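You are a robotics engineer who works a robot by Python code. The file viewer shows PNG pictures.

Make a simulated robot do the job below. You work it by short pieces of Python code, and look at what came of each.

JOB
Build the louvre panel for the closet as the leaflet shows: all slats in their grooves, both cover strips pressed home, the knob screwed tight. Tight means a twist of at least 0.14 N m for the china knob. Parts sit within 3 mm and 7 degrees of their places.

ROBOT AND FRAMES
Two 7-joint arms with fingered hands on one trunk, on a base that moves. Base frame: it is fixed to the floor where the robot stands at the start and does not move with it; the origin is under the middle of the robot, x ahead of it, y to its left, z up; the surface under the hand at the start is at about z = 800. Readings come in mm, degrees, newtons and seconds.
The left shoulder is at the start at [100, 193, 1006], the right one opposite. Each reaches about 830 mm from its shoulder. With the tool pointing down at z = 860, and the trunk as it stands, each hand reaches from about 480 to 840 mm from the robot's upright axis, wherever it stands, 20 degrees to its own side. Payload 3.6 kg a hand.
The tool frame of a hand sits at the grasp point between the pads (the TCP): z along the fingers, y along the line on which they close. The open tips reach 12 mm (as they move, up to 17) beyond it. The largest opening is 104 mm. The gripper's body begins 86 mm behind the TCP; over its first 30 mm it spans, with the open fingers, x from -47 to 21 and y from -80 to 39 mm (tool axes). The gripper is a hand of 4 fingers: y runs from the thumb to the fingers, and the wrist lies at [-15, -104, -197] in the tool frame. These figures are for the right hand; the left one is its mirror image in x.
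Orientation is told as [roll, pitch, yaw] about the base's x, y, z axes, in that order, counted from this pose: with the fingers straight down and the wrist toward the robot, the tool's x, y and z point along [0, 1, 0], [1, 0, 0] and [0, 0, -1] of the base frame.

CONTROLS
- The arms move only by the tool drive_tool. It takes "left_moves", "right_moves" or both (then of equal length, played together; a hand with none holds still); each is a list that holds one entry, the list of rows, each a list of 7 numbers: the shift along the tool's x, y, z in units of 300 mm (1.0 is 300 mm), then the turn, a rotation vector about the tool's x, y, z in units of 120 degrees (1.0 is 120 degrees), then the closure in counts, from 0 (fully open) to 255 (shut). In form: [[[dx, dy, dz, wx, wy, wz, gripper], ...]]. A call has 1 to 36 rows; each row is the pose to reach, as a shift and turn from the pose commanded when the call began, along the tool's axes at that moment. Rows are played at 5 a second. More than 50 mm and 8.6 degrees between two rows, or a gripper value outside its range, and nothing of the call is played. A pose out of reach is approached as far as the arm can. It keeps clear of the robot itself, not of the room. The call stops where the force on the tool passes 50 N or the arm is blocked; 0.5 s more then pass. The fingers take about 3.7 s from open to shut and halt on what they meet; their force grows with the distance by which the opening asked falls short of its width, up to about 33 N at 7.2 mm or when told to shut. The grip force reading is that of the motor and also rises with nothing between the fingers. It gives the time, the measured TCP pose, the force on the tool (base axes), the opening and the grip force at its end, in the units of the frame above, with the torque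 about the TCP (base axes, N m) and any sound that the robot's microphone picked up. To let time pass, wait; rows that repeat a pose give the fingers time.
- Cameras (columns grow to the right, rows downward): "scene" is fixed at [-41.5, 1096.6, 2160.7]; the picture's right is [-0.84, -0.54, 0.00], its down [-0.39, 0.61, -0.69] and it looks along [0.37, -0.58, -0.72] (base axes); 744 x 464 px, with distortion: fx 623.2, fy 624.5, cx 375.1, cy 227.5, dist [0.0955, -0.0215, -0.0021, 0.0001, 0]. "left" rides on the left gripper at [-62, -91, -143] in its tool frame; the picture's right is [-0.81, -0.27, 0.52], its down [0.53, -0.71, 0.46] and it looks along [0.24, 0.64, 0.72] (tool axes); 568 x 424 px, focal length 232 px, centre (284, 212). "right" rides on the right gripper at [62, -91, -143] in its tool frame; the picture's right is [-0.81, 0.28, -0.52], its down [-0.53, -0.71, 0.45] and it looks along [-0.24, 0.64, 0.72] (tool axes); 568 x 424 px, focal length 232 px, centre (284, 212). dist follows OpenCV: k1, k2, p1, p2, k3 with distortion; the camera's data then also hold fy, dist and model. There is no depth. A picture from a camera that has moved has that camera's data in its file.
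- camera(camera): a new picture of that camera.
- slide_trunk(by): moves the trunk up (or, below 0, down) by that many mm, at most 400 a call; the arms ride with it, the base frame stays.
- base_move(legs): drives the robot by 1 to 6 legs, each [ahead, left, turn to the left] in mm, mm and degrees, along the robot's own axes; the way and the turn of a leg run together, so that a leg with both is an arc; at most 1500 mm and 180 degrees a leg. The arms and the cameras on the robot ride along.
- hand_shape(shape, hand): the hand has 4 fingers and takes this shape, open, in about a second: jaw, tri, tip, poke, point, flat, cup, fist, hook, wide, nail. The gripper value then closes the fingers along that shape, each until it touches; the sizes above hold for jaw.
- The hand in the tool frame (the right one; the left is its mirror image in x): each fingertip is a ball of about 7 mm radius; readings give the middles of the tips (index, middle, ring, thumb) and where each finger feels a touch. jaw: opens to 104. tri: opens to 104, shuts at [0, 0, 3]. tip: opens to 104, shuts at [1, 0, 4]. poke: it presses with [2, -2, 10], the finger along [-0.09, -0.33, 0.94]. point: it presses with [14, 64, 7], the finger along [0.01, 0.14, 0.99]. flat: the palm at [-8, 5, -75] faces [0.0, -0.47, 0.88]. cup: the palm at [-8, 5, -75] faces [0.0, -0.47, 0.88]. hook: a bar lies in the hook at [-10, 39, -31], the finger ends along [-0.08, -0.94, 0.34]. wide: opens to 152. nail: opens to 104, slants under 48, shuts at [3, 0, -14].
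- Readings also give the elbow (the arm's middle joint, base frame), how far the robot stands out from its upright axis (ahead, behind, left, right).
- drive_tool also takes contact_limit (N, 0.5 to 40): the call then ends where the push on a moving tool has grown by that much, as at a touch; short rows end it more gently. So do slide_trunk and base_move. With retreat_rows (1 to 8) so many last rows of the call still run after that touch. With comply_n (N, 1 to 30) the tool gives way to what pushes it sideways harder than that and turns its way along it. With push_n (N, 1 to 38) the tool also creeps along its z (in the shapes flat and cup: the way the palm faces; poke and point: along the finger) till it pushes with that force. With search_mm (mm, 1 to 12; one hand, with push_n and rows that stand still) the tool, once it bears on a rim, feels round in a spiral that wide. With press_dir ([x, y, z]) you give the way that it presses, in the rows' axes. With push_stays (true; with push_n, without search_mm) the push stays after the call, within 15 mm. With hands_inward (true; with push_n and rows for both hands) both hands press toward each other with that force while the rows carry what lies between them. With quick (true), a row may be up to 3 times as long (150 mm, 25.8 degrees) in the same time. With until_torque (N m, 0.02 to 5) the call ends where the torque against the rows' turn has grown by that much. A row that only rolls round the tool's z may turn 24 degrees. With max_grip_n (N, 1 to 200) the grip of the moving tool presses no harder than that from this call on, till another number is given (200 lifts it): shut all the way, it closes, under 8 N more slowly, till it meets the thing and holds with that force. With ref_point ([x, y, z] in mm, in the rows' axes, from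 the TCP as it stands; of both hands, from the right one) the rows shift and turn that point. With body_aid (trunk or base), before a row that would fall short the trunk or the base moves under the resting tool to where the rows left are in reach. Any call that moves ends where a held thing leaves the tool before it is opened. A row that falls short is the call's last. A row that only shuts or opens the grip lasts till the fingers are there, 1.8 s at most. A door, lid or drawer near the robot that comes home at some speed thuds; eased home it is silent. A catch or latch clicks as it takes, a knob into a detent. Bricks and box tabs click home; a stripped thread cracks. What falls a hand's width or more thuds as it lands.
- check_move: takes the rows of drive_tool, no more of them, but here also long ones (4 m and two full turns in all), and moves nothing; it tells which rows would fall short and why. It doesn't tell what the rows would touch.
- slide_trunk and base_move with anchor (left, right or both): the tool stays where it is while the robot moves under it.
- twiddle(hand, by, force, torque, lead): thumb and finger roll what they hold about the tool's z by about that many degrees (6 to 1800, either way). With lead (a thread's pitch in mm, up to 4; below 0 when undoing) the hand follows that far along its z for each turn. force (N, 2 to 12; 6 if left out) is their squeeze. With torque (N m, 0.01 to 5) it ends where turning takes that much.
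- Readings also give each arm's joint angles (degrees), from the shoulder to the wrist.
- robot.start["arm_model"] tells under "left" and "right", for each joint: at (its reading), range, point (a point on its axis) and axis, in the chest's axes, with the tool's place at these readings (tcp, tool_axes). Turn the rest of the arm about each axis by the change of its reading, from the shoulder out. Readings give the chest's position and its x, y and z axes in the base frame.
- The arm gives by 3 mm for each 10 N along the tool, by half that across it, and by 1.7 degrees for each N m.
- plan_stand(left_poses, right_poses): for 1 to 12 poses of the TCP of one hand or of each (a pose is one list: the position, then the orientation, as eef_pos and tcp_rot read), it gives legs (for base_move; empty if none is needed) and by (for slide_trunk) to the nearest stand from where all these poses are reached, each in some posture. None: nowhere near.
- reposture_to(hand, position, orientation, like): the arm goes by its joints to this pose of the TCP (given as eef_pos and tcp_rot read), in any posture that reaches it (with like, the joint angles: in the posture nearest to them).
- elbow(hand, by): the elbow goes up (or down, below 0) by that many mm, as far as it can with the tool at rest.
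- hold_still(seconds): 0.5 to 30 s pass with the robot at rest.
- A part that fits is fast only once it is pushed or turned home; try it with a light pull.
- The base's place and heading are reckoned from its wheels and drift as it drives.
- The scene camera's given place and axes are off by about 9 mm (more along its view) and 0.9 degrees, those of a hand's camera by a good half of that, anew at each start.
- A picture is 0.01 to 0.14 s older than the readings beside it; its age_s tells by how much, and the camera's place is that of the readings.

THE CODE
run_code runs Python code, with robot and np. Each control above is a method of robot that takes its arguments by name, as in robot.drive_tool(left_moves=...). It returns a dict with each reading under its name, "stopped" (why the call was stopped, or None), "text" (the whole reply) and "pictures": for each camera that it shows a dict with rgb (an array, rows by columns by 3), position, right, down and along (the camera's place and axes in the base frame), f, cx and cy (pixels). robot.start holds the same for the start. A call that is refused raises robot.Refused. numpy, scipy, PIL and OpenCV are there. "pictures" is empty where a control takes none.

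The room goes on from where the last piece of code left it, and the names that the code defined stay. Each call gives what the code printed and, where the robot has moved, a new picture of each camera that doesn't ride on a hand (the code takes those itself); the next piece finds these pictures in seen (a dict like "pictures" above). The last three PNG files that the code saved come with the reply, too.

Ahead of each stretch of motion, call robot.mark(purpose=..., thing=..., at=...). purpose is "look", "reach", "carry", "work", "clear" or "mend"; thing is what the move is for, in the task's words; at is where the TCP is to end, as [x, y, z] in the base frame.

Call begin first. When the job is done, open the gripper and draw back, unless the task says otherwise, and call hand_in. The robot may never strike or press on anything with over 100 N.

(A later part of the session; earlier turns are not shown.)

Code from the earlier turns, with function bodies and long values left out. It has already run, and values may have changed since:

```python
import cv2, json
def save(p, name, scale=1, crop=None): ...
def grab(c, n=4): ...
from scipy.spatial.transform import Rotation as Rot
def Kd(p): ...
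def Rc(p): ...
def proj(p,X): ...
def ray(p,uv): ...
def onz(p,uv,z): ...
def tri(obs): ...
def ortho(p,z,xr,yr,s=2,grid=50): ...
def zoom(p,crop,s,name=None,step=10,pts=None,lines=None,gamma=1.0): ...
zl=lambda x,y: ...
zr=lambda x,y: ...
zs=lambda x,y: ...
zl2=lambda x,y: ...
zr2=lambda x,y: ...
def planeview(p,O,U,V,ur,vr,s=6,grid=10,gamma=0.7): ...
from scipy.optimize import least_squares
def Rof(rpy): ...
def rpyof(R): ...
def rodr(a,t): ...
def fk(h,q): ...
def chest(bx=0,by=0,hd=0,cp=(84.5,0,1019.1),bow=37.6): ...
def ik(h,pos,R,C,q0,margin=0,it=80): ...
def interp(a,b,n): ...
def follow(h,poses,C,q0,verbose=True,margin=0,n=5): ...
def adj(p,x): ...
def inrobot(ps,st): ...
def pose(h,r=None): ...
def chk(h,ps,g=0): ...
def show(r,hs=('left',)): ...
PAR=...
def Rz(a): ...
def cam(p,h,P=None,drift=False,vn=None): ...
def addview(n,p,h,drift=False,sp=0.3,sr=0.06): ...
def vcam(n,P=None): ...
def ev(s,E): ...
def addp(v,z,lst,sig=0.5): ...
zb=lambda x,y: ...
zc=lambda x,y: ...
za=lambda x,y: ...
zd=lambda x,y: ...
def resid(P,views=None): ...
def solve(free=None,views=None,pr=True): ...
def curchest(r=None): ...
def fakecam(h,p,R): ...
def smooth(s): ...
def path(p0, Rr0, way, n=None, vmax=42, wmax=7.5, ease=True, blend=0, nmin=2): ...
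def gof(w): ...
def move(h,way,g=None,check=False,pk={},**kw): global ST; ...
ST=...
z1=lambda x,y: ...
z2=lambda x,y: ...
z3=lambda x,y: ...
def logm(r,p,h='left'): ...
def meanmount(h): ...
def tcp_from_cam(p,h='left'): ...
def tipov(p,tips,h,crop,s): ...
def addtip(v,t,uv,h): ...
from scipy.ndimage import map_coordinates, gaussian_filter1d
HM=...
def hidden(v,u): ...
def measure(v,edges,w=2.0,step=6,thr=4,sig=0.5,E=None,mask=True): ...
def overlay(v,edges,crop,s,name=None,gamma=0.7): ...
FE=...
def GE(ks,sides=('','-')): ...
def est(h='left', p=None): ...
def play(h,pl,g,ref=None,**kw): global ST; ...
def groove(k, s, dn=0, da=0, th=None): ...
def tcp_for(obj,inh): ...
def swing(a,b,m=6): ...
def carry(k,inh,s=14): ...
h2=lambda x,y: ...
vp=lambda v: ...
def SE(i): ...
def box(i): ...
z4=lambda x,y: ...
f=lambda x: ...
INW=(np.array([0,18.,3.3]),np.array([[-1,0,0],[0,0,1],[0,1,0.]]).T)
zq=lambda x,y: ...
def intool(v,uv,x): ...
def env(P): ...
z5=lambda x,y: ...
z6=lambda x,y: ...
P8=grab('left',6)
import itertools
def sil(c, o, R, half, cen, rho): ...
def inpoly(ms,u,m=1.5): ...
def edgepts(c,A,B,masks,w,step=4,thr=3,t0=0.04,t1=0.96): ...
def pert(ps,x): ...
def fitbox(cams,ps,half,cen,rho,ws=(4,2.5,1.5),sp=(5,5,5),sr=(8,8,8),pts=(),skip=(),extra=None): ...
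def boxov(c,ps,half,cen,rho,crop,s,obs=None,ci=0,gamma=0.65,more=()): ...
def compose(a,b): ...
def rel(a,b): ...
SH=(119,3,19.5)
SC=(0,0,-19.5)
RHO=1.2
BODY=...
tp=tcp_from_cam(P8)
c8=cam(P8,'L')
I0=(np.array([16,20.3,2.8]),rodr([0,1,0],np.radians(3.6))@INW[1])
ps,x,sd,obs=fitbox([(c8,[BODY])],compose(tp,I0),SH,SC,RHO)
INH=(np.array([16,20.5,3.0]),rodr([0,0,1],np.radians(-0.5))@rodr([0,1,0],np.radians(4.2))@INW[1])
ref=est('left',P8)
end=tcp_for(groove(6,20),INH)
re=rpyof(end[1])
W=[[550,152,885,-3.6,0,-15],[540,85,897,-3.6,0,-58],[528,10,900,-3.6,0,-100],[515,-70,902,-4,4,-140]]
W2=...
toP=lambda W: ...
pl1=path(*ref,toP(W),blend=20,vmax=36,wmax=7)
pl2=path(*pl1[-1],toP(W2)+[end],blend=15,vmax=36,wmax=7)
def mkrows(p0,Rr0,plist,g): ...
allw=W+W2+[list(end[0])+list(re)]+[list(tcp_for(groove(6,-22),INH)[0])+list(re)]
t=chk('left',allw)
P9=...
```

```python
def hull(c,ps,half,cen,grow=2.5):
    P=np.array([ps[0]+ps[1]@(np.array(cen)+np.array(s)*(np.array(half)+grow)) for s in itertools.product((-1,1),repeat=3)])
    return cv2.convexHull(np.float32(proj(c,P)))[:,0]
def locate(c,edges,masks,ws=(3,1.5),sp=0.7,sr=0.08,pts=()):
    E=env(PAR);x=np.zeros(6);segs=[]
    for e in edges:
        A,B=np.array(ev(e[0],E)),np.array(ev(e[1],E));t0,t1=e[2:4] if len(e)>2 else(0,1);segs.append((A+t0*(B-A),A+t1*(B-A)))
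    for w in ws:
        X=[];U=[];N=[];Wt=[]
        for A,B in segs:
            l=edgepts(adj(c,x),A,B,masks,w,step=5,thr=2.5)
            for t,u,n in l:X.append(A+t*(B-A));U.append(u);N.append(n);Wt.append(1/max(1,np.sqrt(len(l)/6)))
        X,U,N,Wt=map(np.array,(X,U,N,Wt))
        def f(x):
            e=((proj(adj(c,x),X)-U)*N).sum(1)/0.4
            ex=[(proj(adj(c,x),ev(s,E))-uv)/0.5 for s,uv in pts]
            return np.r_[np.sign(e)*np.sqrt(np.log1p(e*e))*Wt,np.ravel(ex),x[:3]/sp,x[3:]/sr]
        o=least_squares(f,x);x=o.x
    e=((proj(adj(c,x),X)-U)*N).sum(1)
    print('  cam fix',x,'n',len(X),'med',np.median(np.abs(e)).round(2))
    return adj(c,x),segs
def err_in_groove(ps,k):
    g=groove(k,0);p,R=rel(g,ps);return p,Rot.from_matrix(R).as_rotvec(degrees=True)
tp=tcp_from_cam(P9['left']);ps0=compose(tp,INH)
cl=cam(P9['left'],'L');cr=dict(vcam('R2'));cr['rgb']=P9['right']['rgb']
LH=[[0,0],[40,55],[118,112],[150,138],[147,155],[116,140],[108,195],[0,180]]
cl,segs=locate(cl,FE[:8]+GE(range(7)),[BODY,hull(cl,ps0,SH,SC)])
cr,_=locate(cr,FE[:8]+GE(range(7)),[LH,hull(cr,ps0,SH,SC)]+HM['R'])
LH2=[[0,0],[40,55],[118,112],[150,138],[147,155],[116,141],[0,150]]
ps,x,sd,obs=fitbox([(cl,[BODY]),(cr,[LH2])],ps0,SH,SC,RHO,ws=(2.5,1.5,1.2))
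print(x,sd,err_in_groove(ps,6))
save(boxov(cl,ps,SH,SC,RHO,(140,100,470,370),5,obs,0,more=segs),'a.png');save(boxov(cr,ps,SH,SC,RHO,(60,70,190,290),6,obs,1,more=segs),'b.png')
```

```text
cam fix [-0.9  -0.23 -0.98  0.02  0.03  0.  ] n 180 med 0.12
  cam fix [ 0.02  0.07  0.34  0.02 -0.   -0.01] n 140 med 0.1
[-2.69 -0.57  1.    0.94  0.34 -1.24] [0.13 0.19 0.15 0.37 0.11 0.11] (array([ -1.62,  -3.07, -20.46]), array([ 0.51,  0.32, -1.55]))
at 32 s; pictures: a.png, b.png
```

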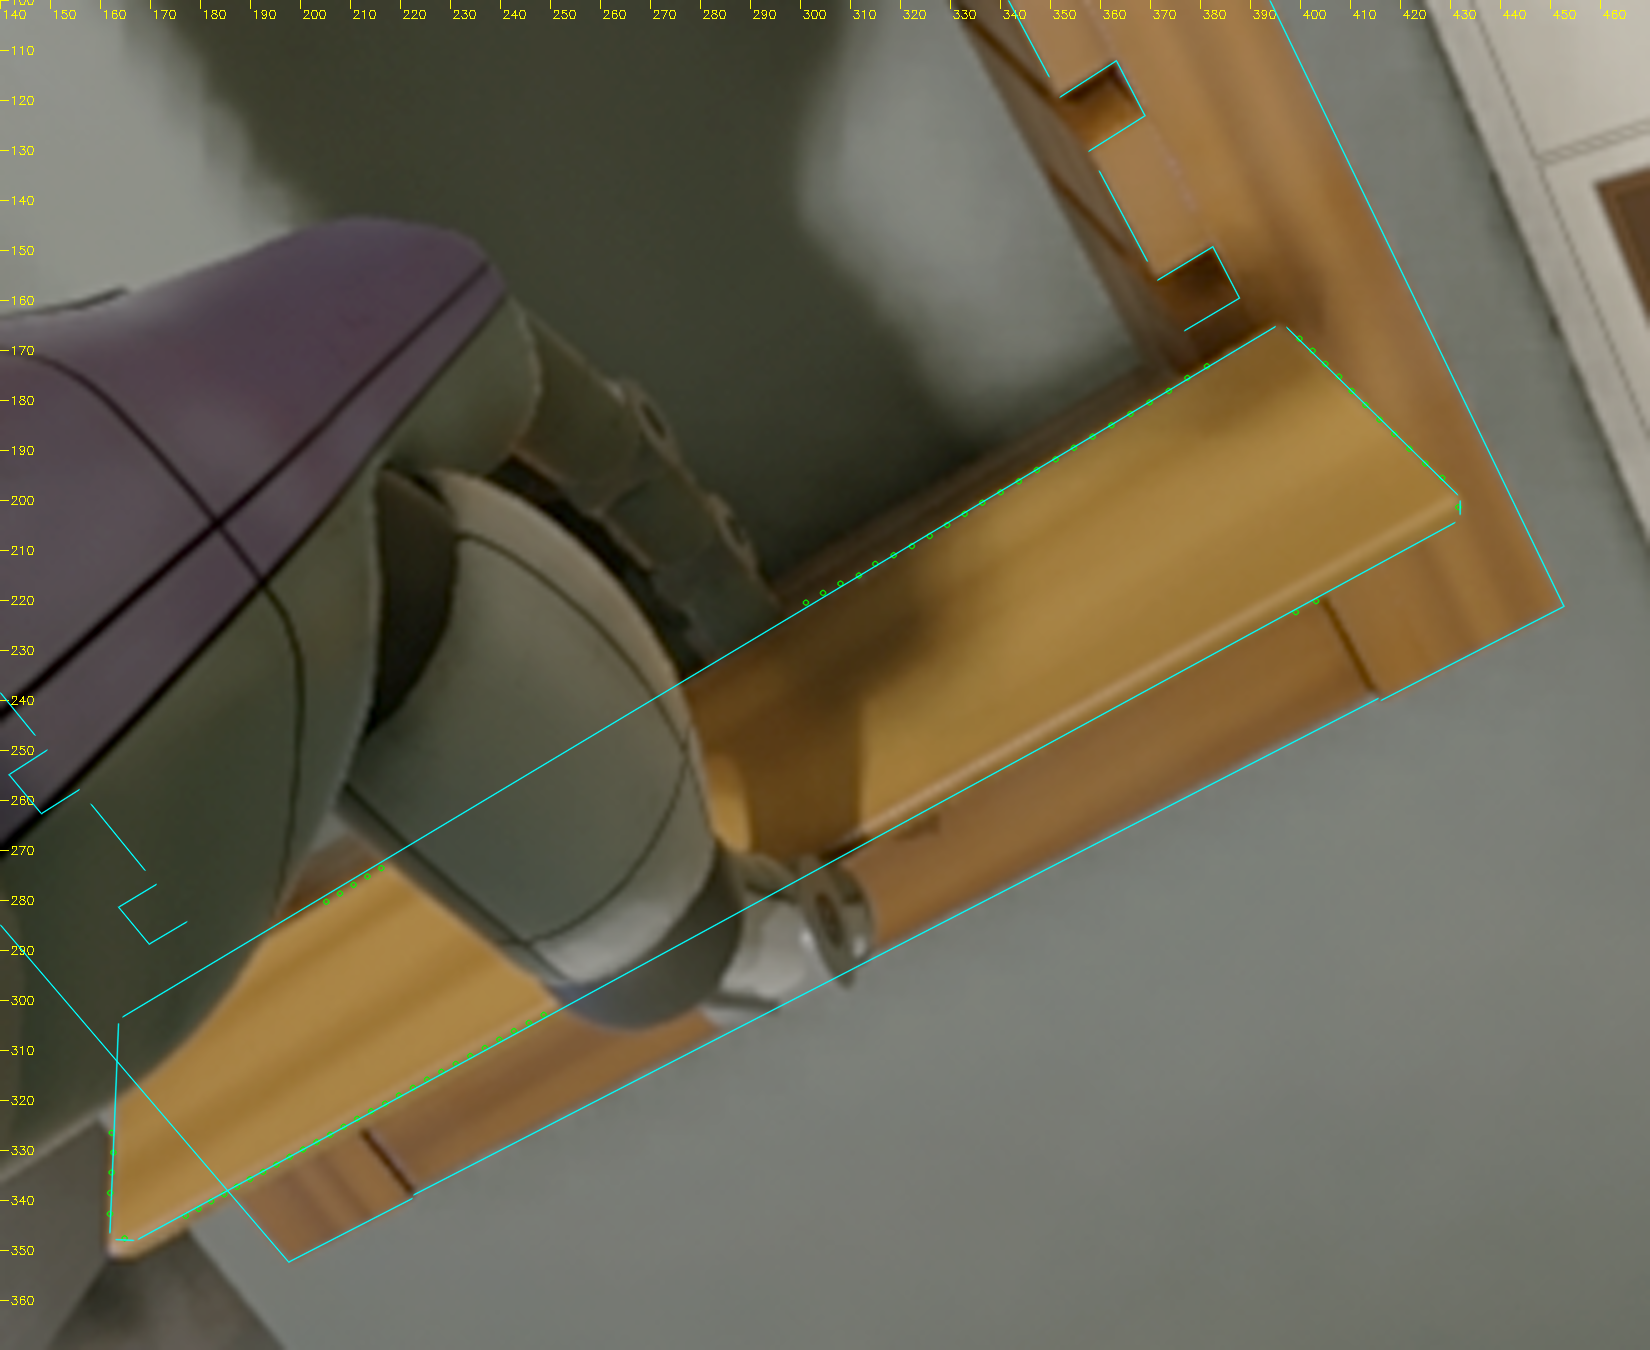

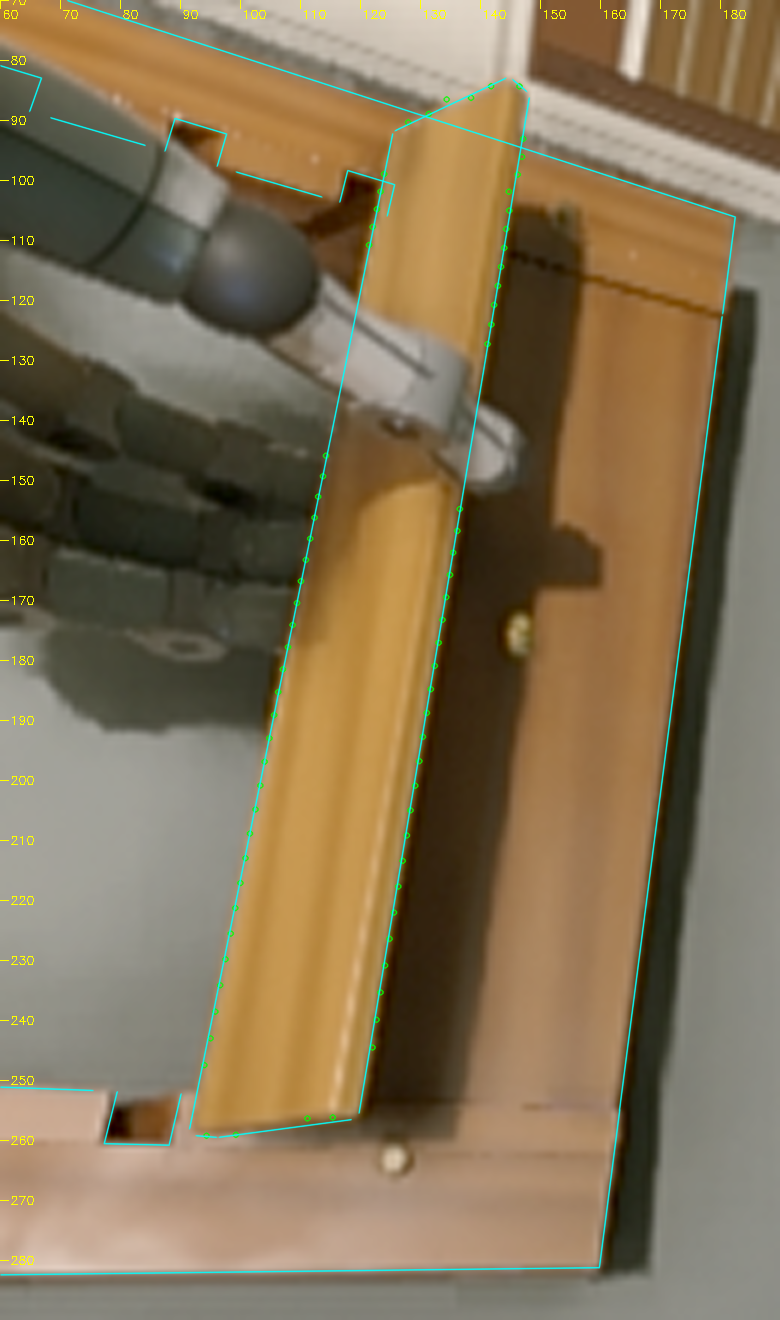

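```python
def enh(p,crop,s,lines=None):
    x0,y0,x1,y1=crop;im=p['rgb'].astype(float);c=im[y0:y1,x0:x1]
    lo=np.percentile(c,1,axis=(0,1));hi=np.percentile(c,99.5,axis=(0,1))
    q=dict(p);q['rgb']=np.clip((im-lo)/(hi-lo)*255,0,255).astype(np.uint8);return zoom(q,crop,s,step=5,lines=lines)
save(np.vstack([np.hstack([enh(cl,(385,160,445,220),12),enh(cl,(150,305,210,365),12)]),np.hstack([enh(cr,(115,75,155,115),18),enh(cr,(85,230,125,270),18)])]),'a.png')
```

```text
at 32 s; pictures: a.png
```

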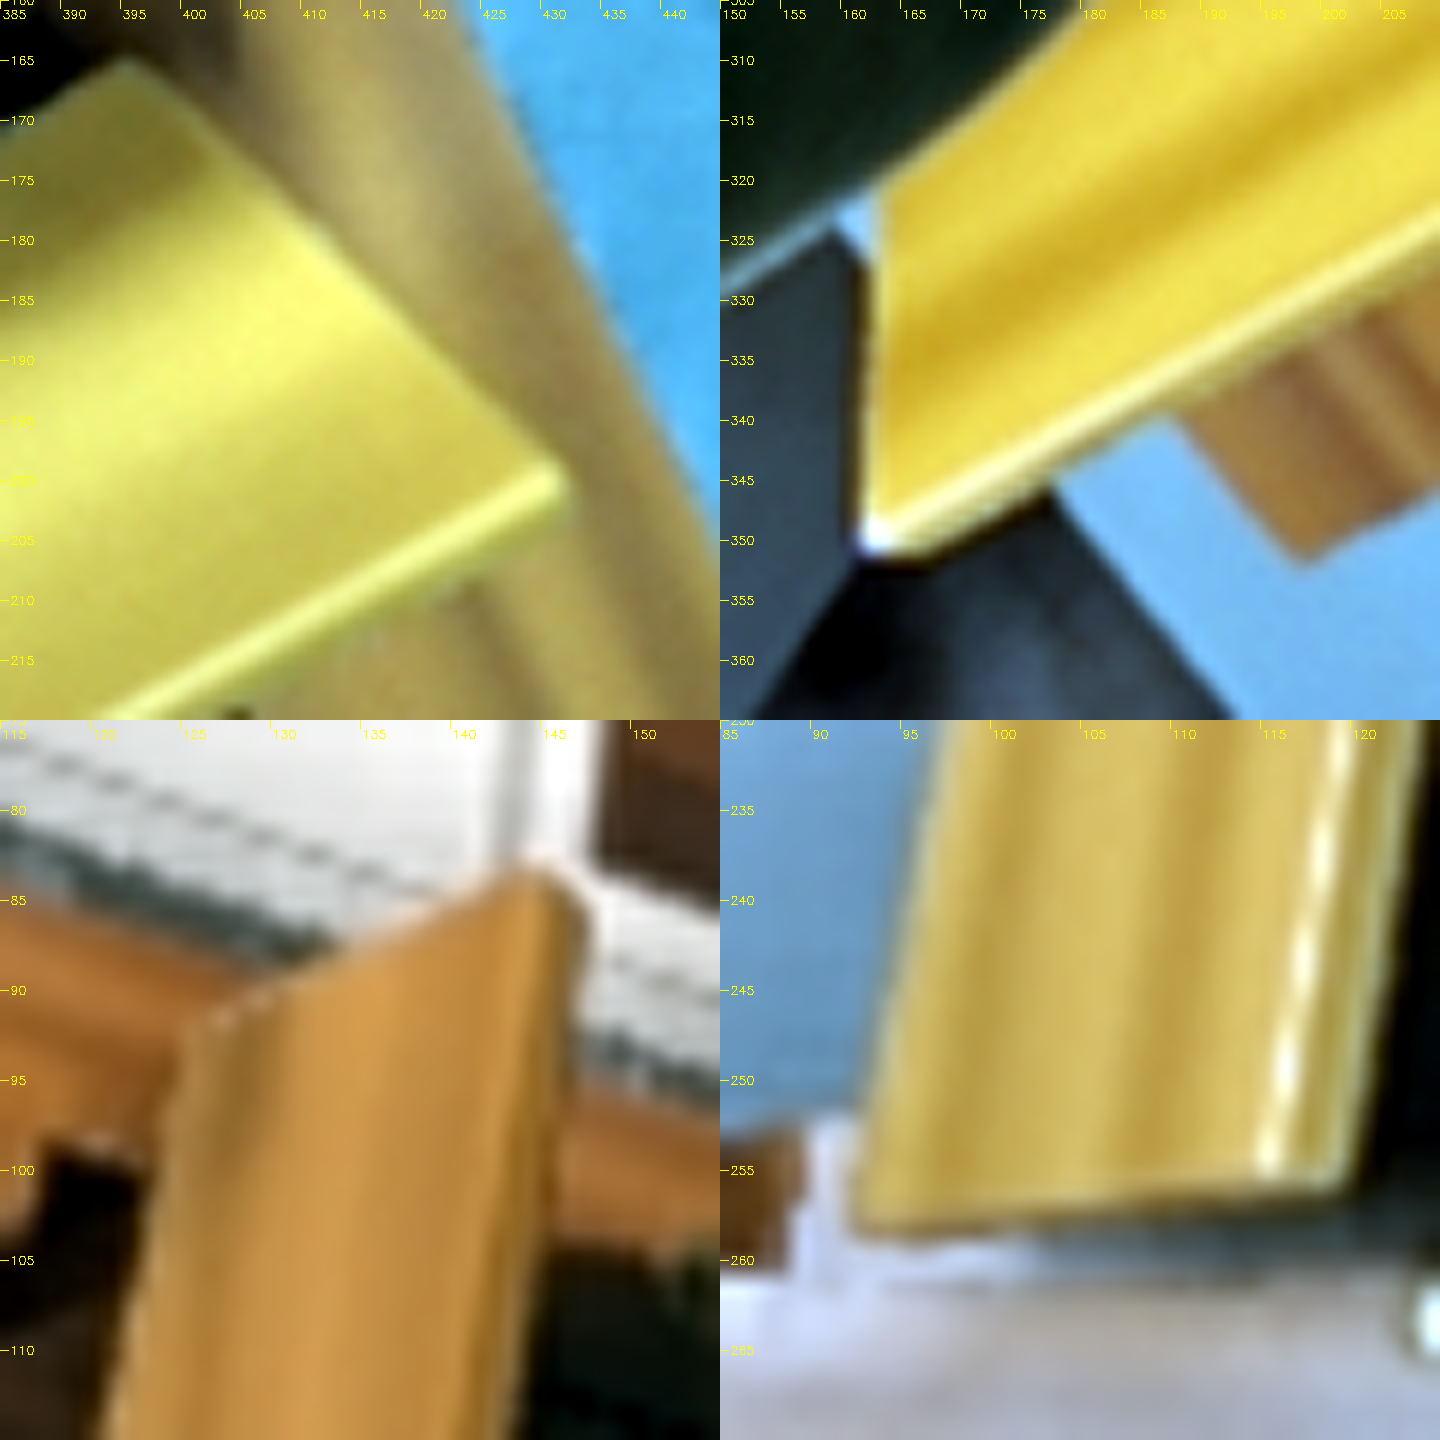

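```python
def outline_res(c,ps,half,cen,rho,U):
    P=np.array([ps[0]+ps[1]@(np.array(cen)+np.array(s)*(np.array(half)-rho)) for s in itertools.product((-1,1),repeat=3)])
    v=P-c['position'];v/=np.linalg.norm(v,axis=1)[:,None];a=np.cross(v,[0.3,0.5,0.8]);a/=np.linalg.norm(a,axis=1)[:,None];b=np.cross(v,a)
    t=np.linspace(0,2*np.pi,24,endpoint=False)
    Q=proj(c,(P[:,None]+rho*(np.cos(t)[None,:,None]*a[:,None]+np.sin(t)[None,:,None]*b[:,None])).reshape(-1,3))
    from scipy.spatial import ConvexHull
    eq=ConvexHull(Q).equations
    return (np.array(U)@eq[:,:2].T+eq[:,2]).max(1)
UL=[(385+x/12,160+y/12) for x,y in[(0,135),(100,70),(200,118),(320,228),(450,355),(540,442),(576,490),(480,570),(300,676)]]+[(150+(x-720)/12,305+y/12) for x,y in[(864,300),(860,400),(857,500),(895,557),(960,537),(1040,490),(1150,422)]]+[(205.3,280.3),(216.3,273.5),(322,209.2),(351,191.8)]
UR=[(115+x/18,75+(y-720)/18) for x,y in[(155,1130),(115,1370),(260,990),(400,922),(490,878),(570,885),(580,990),(535,1280),(515,1400)]]+[(85+(x-720)/18,230+(y-720)/18) for x,y in[(925,780),(870,1060),(850,1170),(890,1245),(1000,1236),(1200,1207),(1300,1196),(1360,1130),(1395,920),(1420,780)]]
def f(x):
    q=pert(ps0,x);h=x[6:9];return np.r_[outline_res(cl,q,h,(0,0,-h[2]),RHO,UL)/0.35,outline_res(cr,q,h,(0,0,-h[2]),RHO,UR)/0.35,(h-[119,3,20])/[2,0.3,1]]
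o=least_squares(f,np.r_[x,119,3,20],loss='soft_l1');print(o.x,np.sqrt(np.diag(np.linalg.inv(o.jac.T@o.jac))),np.round(o.fun*0.35,1))
ps=pert(ps0,o.x);print(err_in_groove(ps,6))
```

```text
[ -2.82  -1.77  -0.34   1.94  -0.3   -1.02 119.05   2.66  19.65] [0.12 0.4  0.31 0.76 0.08 0.09 0.14 0.17 0.17] [-0.2  0.1 -0.3  0.1  0.   0.   0.2 -0.3  0.2 -0.3 -0.1 -0.  -0.1  0.5  0.3 -0.2 -0.1 -0.   0.  -0.1  0.3 -0.1 -0.2 -0.   0.1 -0.2 -0.1  0.  -0.   0.3  0.2  0.1  0.   0.1  0.1  0.3 -0.2 -0.1 -0.
  0.  -0.4 -0.1]
(array([ -1.76,  -4.28, -21.78]), array([ 1.52, -0.32, -1.33]))
at 32 s; pictures: none, as the robot has not moved
```

```python
SH=(119.05,2.8,19.65);SC=(0,0,-19.65)
ps=pert(groove(6,0),np.array([-1.75,-4.0,-21.5,1.2,-0.2,-1.35]))
ref=est('left',P9['left']);INH=rel(ref,ps)
end=tcp_for(groove(6,4),INH)
robot.mark(purpose='carry',thing='slat',at=tcp_for(groove(6,-22),INH)[0].tolist())
play('left',path(*ref,[end],n=4),255,ref)
def look2():
    pl,pr=grab('left',6),grab('right',6);cr=dict(vcam('R2'));cr['rgb']=pr['rgb'];return pl,cam(pl,'L'),cr
pl_,cl,cr=look2();ps0=groove(6,4)
cl,segs=locate(cl,FE[:8]+GE(range(7)),[BODY,hull(cl,ps0,SH,SC)])
cr,_=locate(cr,FE[:8]+GE(range(7)),[LH,hull(cr,ps0,SH,SC)]+HM['R'])
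save(boxov(cl,ps0,SH,SC,RHO,(340,110,470,250),9,None,0,more=segs),'a.png');save(boxov(cr,ps0,SH,SC,RHO,(60,70,190,290),6,None,1,more=segs),'b.png')
save(np.vstack([np.hstack([enh(cl,(375,150,435,210),12),enh(cl,(150,305,210,365),12)]),np.hstack([enh(cr,(108,80,148,120),18),enh(cr,(73,230,113,270),18)])]),'c.png')
```

```text
t 33.2 stopped None
left [503.7, -345.5, 859.3] [-3.8, 53.3, 87.2] F [-0.2, -0.9, -0.5] T [-0.03, -0.02, 0.01] w 37.4 gf 5.6
   q [130.9, 32.1, -84.7, 99.6, 89.0, -80.6, -170.6] elb [495.9, 36.1, 1024.6] tips [[-5.4, 26.2, 3.5], [11.8, 26.6, 4.1], [26.4, 26.1, -0.7], [-0.4, -25.5, 2.9]]
   left_touch : [[-6.7, 19.9, 5.0], [11.6, 19.9, 3.1], [27.3, 20.1, 0.8], [-0.1, -20.2, 3.1]]
   left joints allow a turn about the tool's z of : [0.0, -220.0]
  cam fix [ 0.07  0.29 -1.47 -0.06  0.03  0.01] n 183 med 0.15
  cam fix [ 0.05  0.07  0.26  0.02  0.   -0.01] n 139 med 0.11
at 33 s; pictures: scene, a.png, b.png, c.png
```

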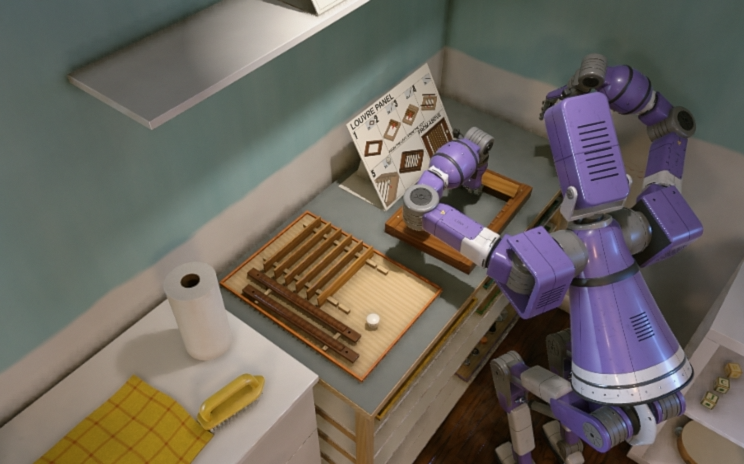

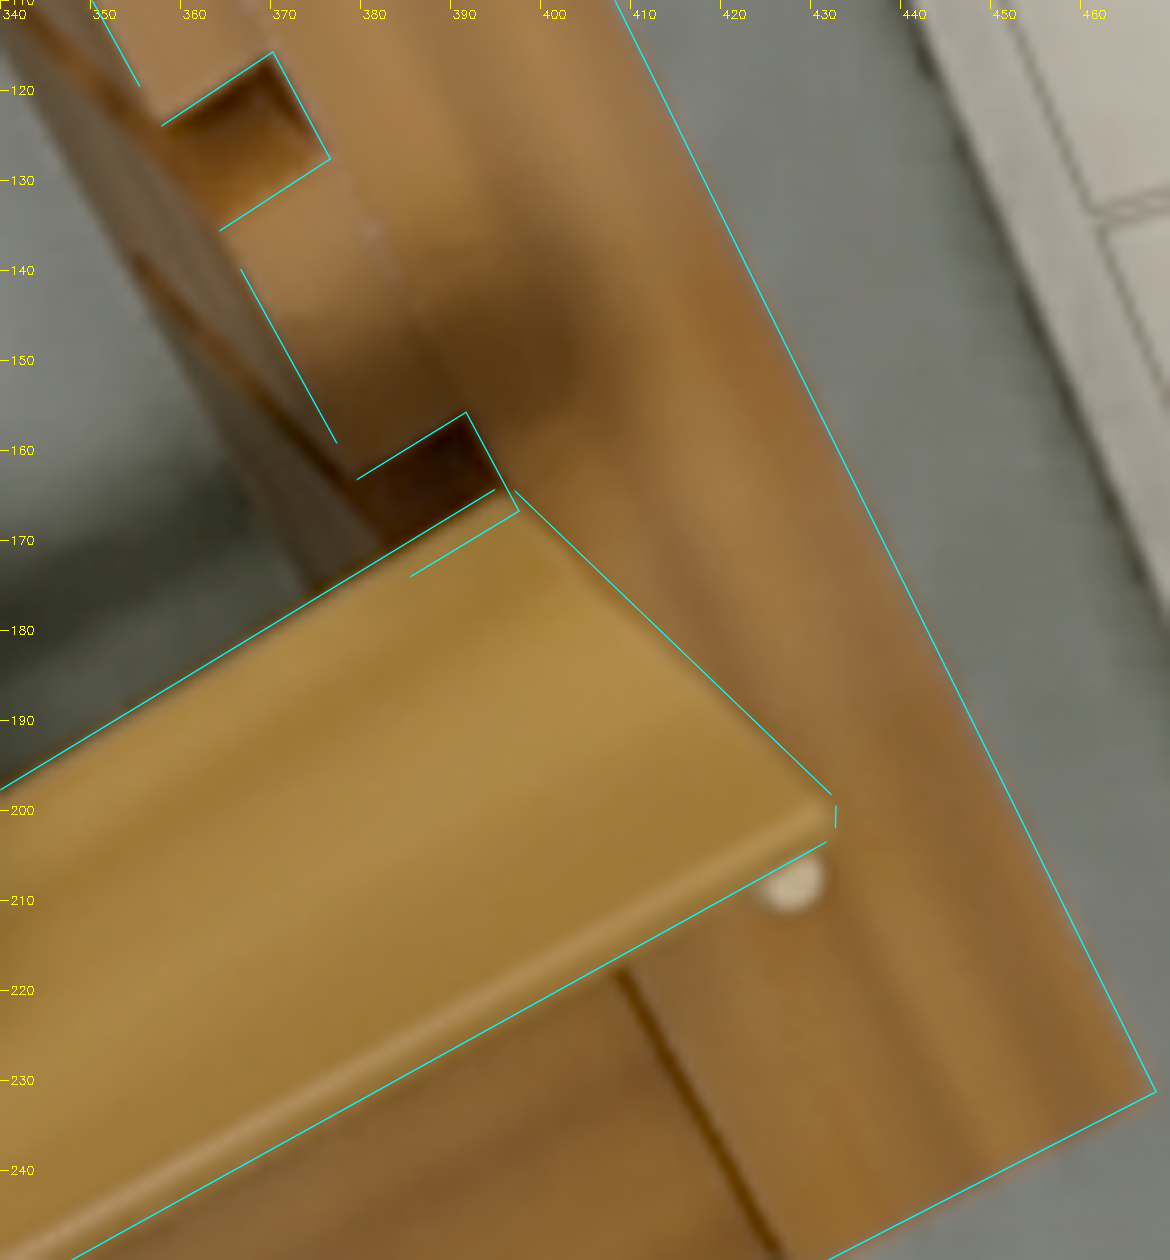

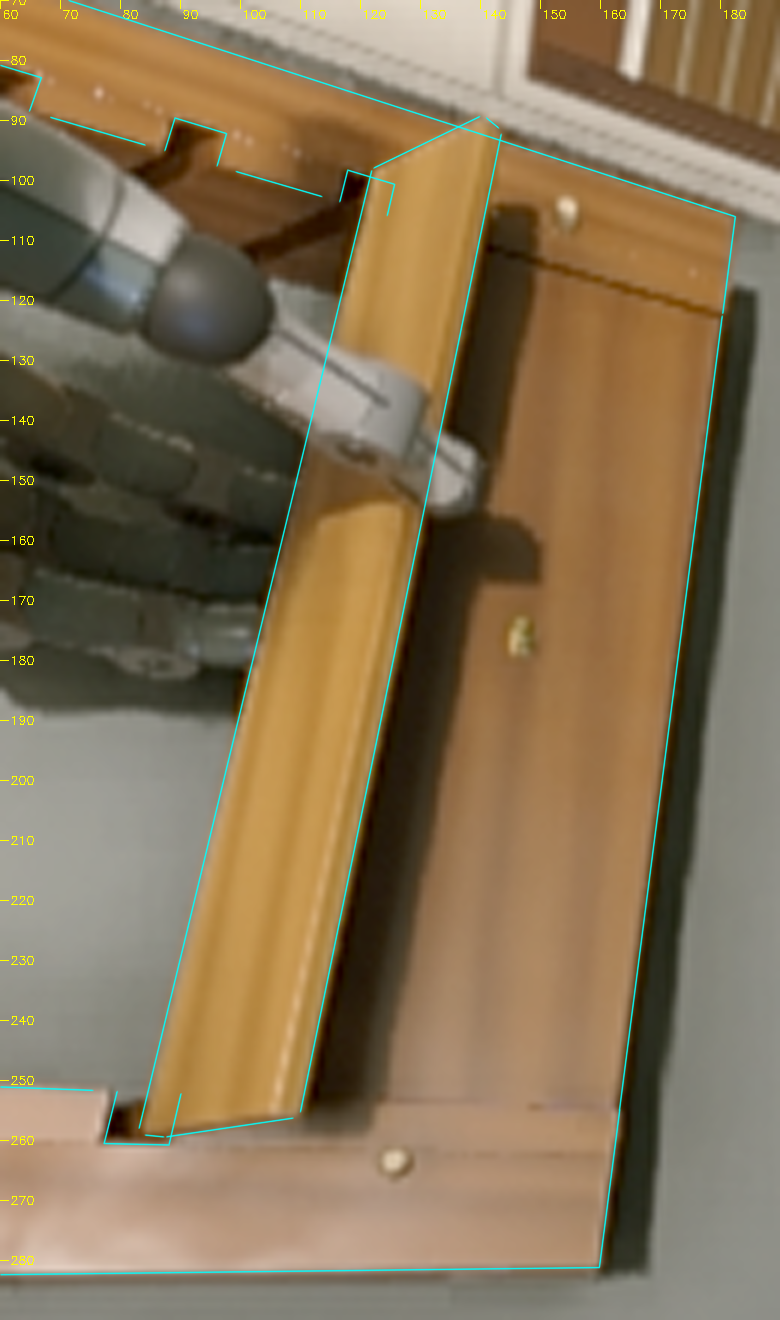

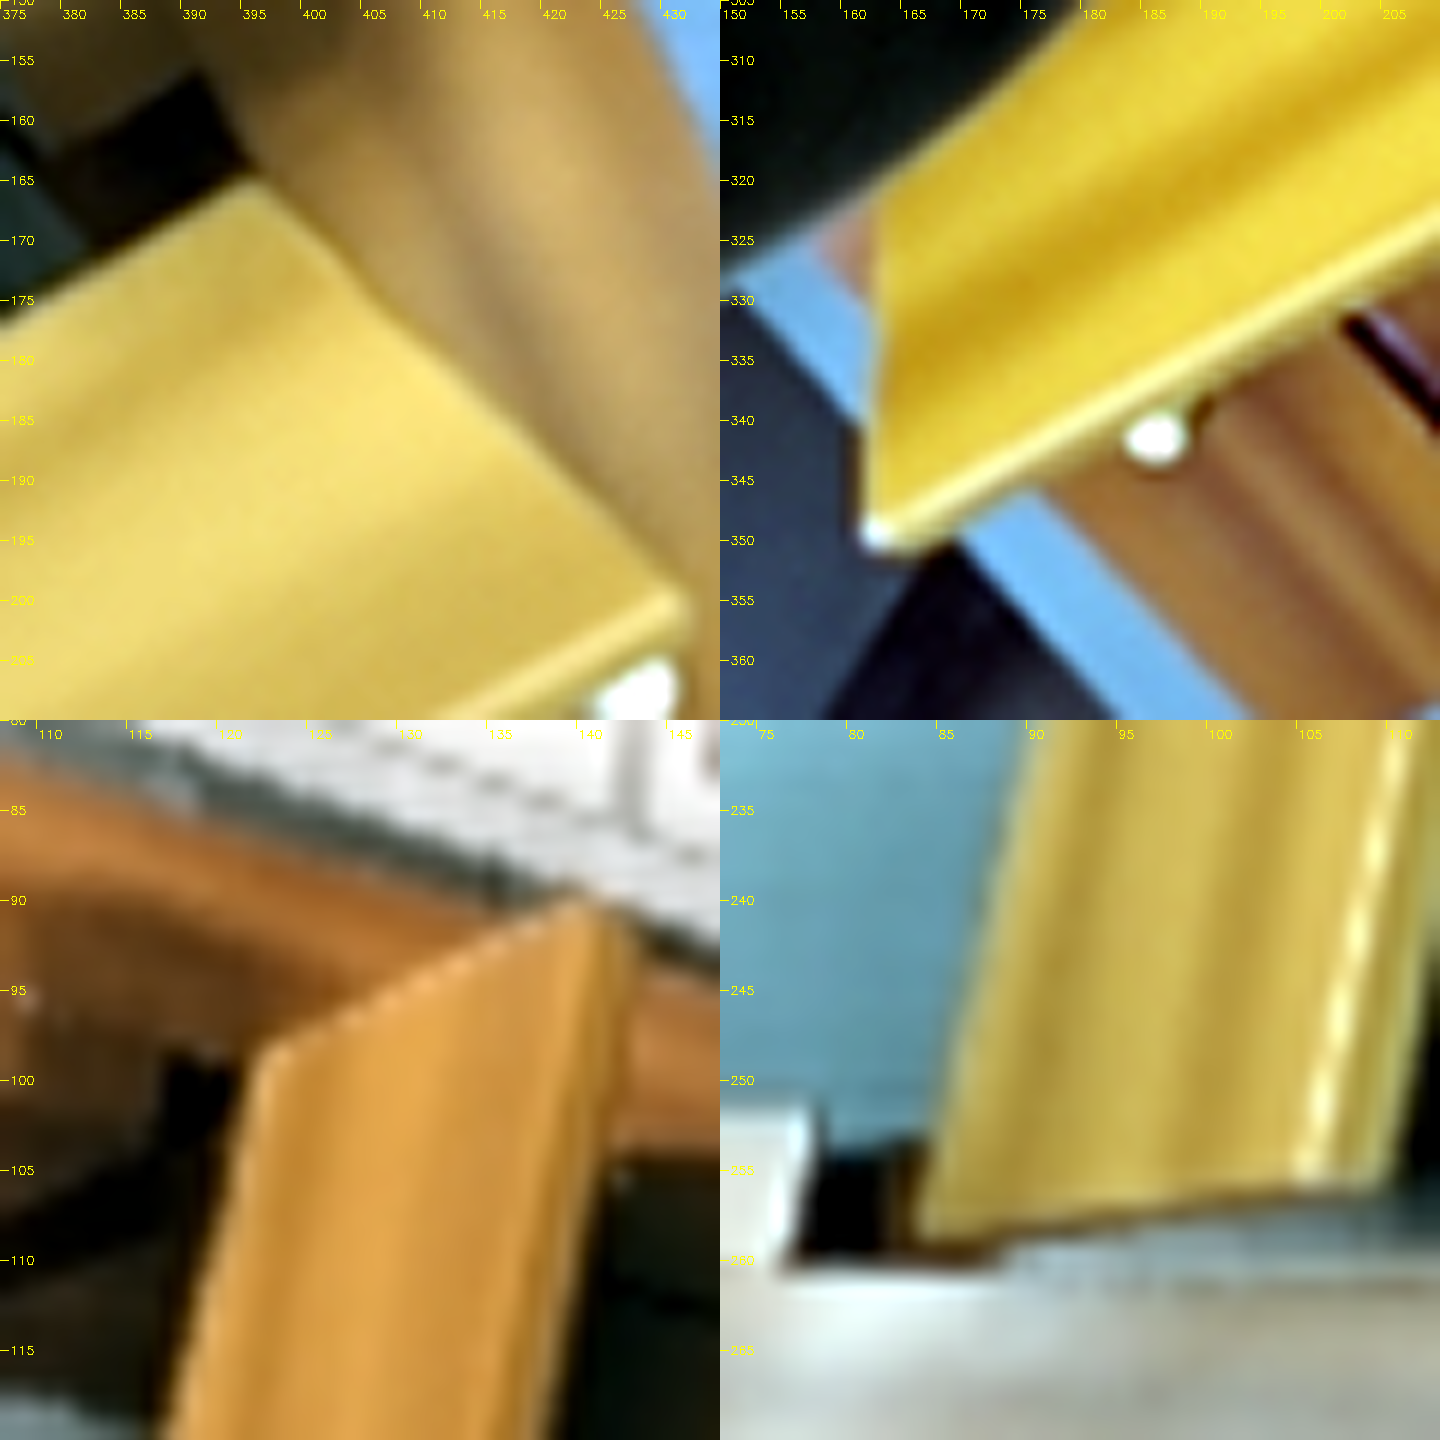

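```python
ref=est('left',pl_);INH=rel(ref,pert(groove(6,4),np.array([-0.1,0.1,-0.4,0,0,0])))
pl=[tcp_for(groove(6,s),INH) for s in(0,-4,-8,-12,-16,-19)]
play('left',pl,255,ref,contact_limit=3)
pl_,cl,cr=look2();ps0=groove(6,-19)
cl,segs=locate(cl,FE[:8]+GE(range(7)),[BODY,hull(cl,ps0,SH,SC)])
cr,_=locate(cr,FE[:8]+GE(range(7)),[LH,hull(cr,ps0,SH,SC)]+HM['R'])
save(boxov(cl,ps0,SH,SC,RHO,(140,100,500,380),4,None,0,more=segs),'a.png');save(boxov(cr,ps0,SH,SC,RHO,(30,70,190,290),5,None,1,more=segs),'b.png')
```

```text
t 34.9 stopped None
left [504.1, -329.7, 841.2] [-3.8, 53.3, 87.2] F [0.3, 1.1, 1.4] T [-0.01, 0.03, 0.06] w 37.8 gf 5.8
   q [128.9, 35.0, -85.4, 102.8, 87.2, -79.2, -170.4] elb [498.9, 53.9, 1014.9] tips [[-5.4, 26.2, 3.5], [11.8, 26.6, 4.1], [28.1, 25.6, 1.7], [-0.5, -24.4, 2.3]]
   left_touch : [[-5.7, 21.0, 2.7], [10.2, 20.3, 1.9], [27.6, 20.5, 1.0], [0.4, -19.3, 1.3]]
   left joints allow a turn about the tool's z of : [100.0, -230.0]
  cam fix [-1.16  0.42 -1.16  0.06  0.14 -0.01] n 124 med 0.35
  cam fix [ 0.    0.14  0.28  0.03  0.01 -0.  ] n 144 med 0.15
at 35 s; pictures: scene, a.png, b.png
```

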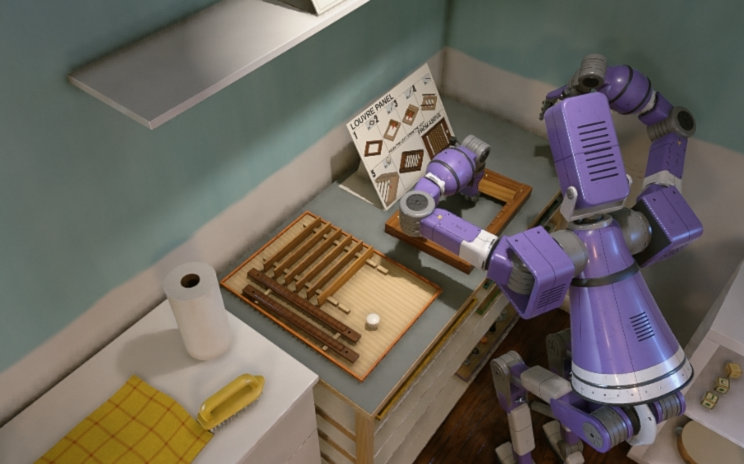

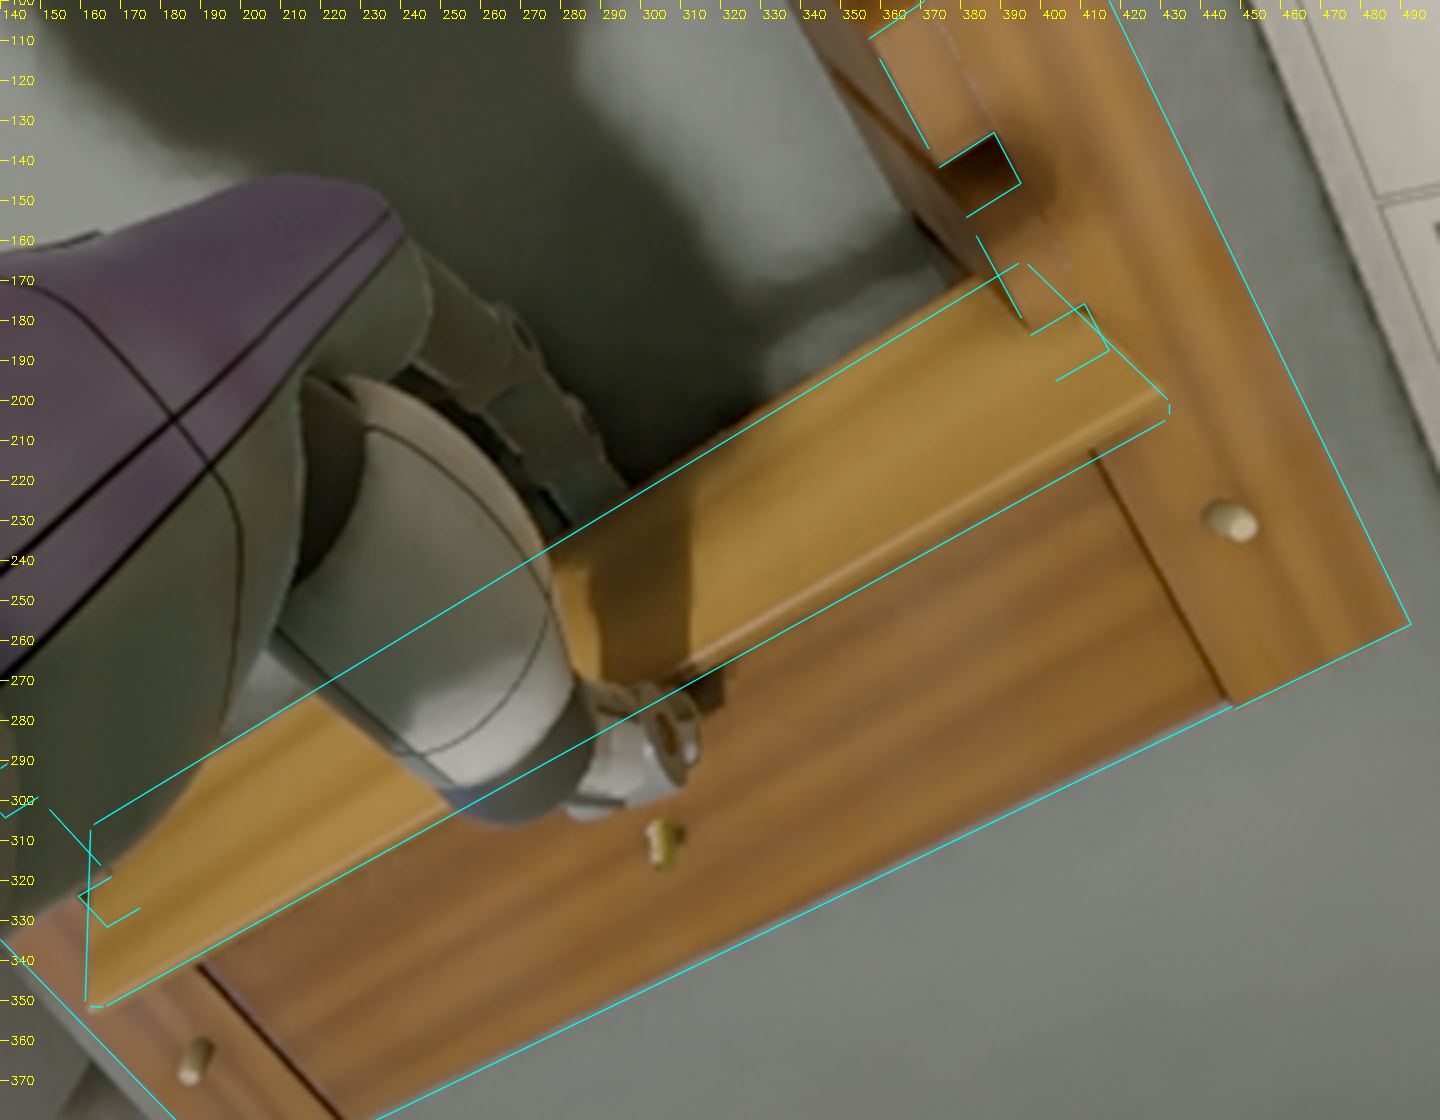

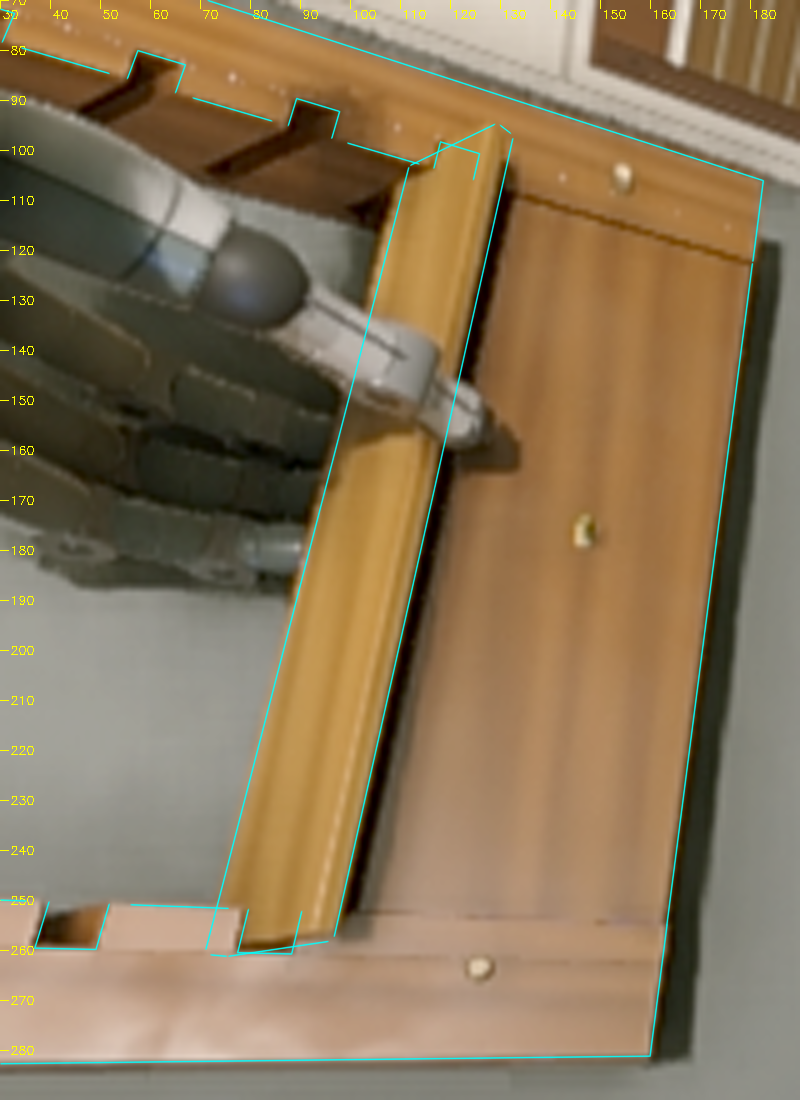

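```python
ref=est('left',pl_)
pl=[(ref[0]+ref[1]@np.array([0,0,z])+[0,0,u],ref[1]) for z,u in[(-1.5,0),(-3,0),(-8,0),(-15,0),(-24,3),(-32,10)]]
robot.mark(purpose='clear',thing='slat',at=pl[-1][0].tolist())
play('left',pl,gof(46),ref)
pl_,cl,cr=look2();ps0=groove(6,-44)
cl,segs=locate(cl,FE[:8]+GE(range(6)),[BODY,hull(cl,ps0,SH,SC)])
save(boxov(cl,ps0,SH,SC,RHO,(140,60,500,380),4,None,0,more=segs),'a.png');save(np.hstack([boxov(cr,ps0,SH,SC,RHO,(30,70,190,290),5,None,1,more=segs),zoom(cr,(30,70,190,290),5,gamma=0.6)]),'b.png')
```

```text
t 36.6 stopped None
left [503.6, -303.7, 870.4] [-4.1, 53.4, 87.3] F [-0.7, -0.2, 0.7] T [-0.01, 0.02, 0.0] w 45.5 gf 0.1
   q [131.2, 39.3, -82.8, 106.9, 90.4, -82.4, -170.5] elb [501.3, 75.9, 1027.4] tips [[-6.1, 30.4, 4.2], [10.5, 30.2, 4.8], [26.9, 31.4, 0.2], [0.8, -29.9, 3.1]]
   left joints allow a turn about the tool's z of : [0.0, -220.0]
  cam fix [-1.34  0.57 -1.12 -0.04  0.06  0.01] n 205 med 0.18
at 37 s; pictures: scene, a.png, b.png
```

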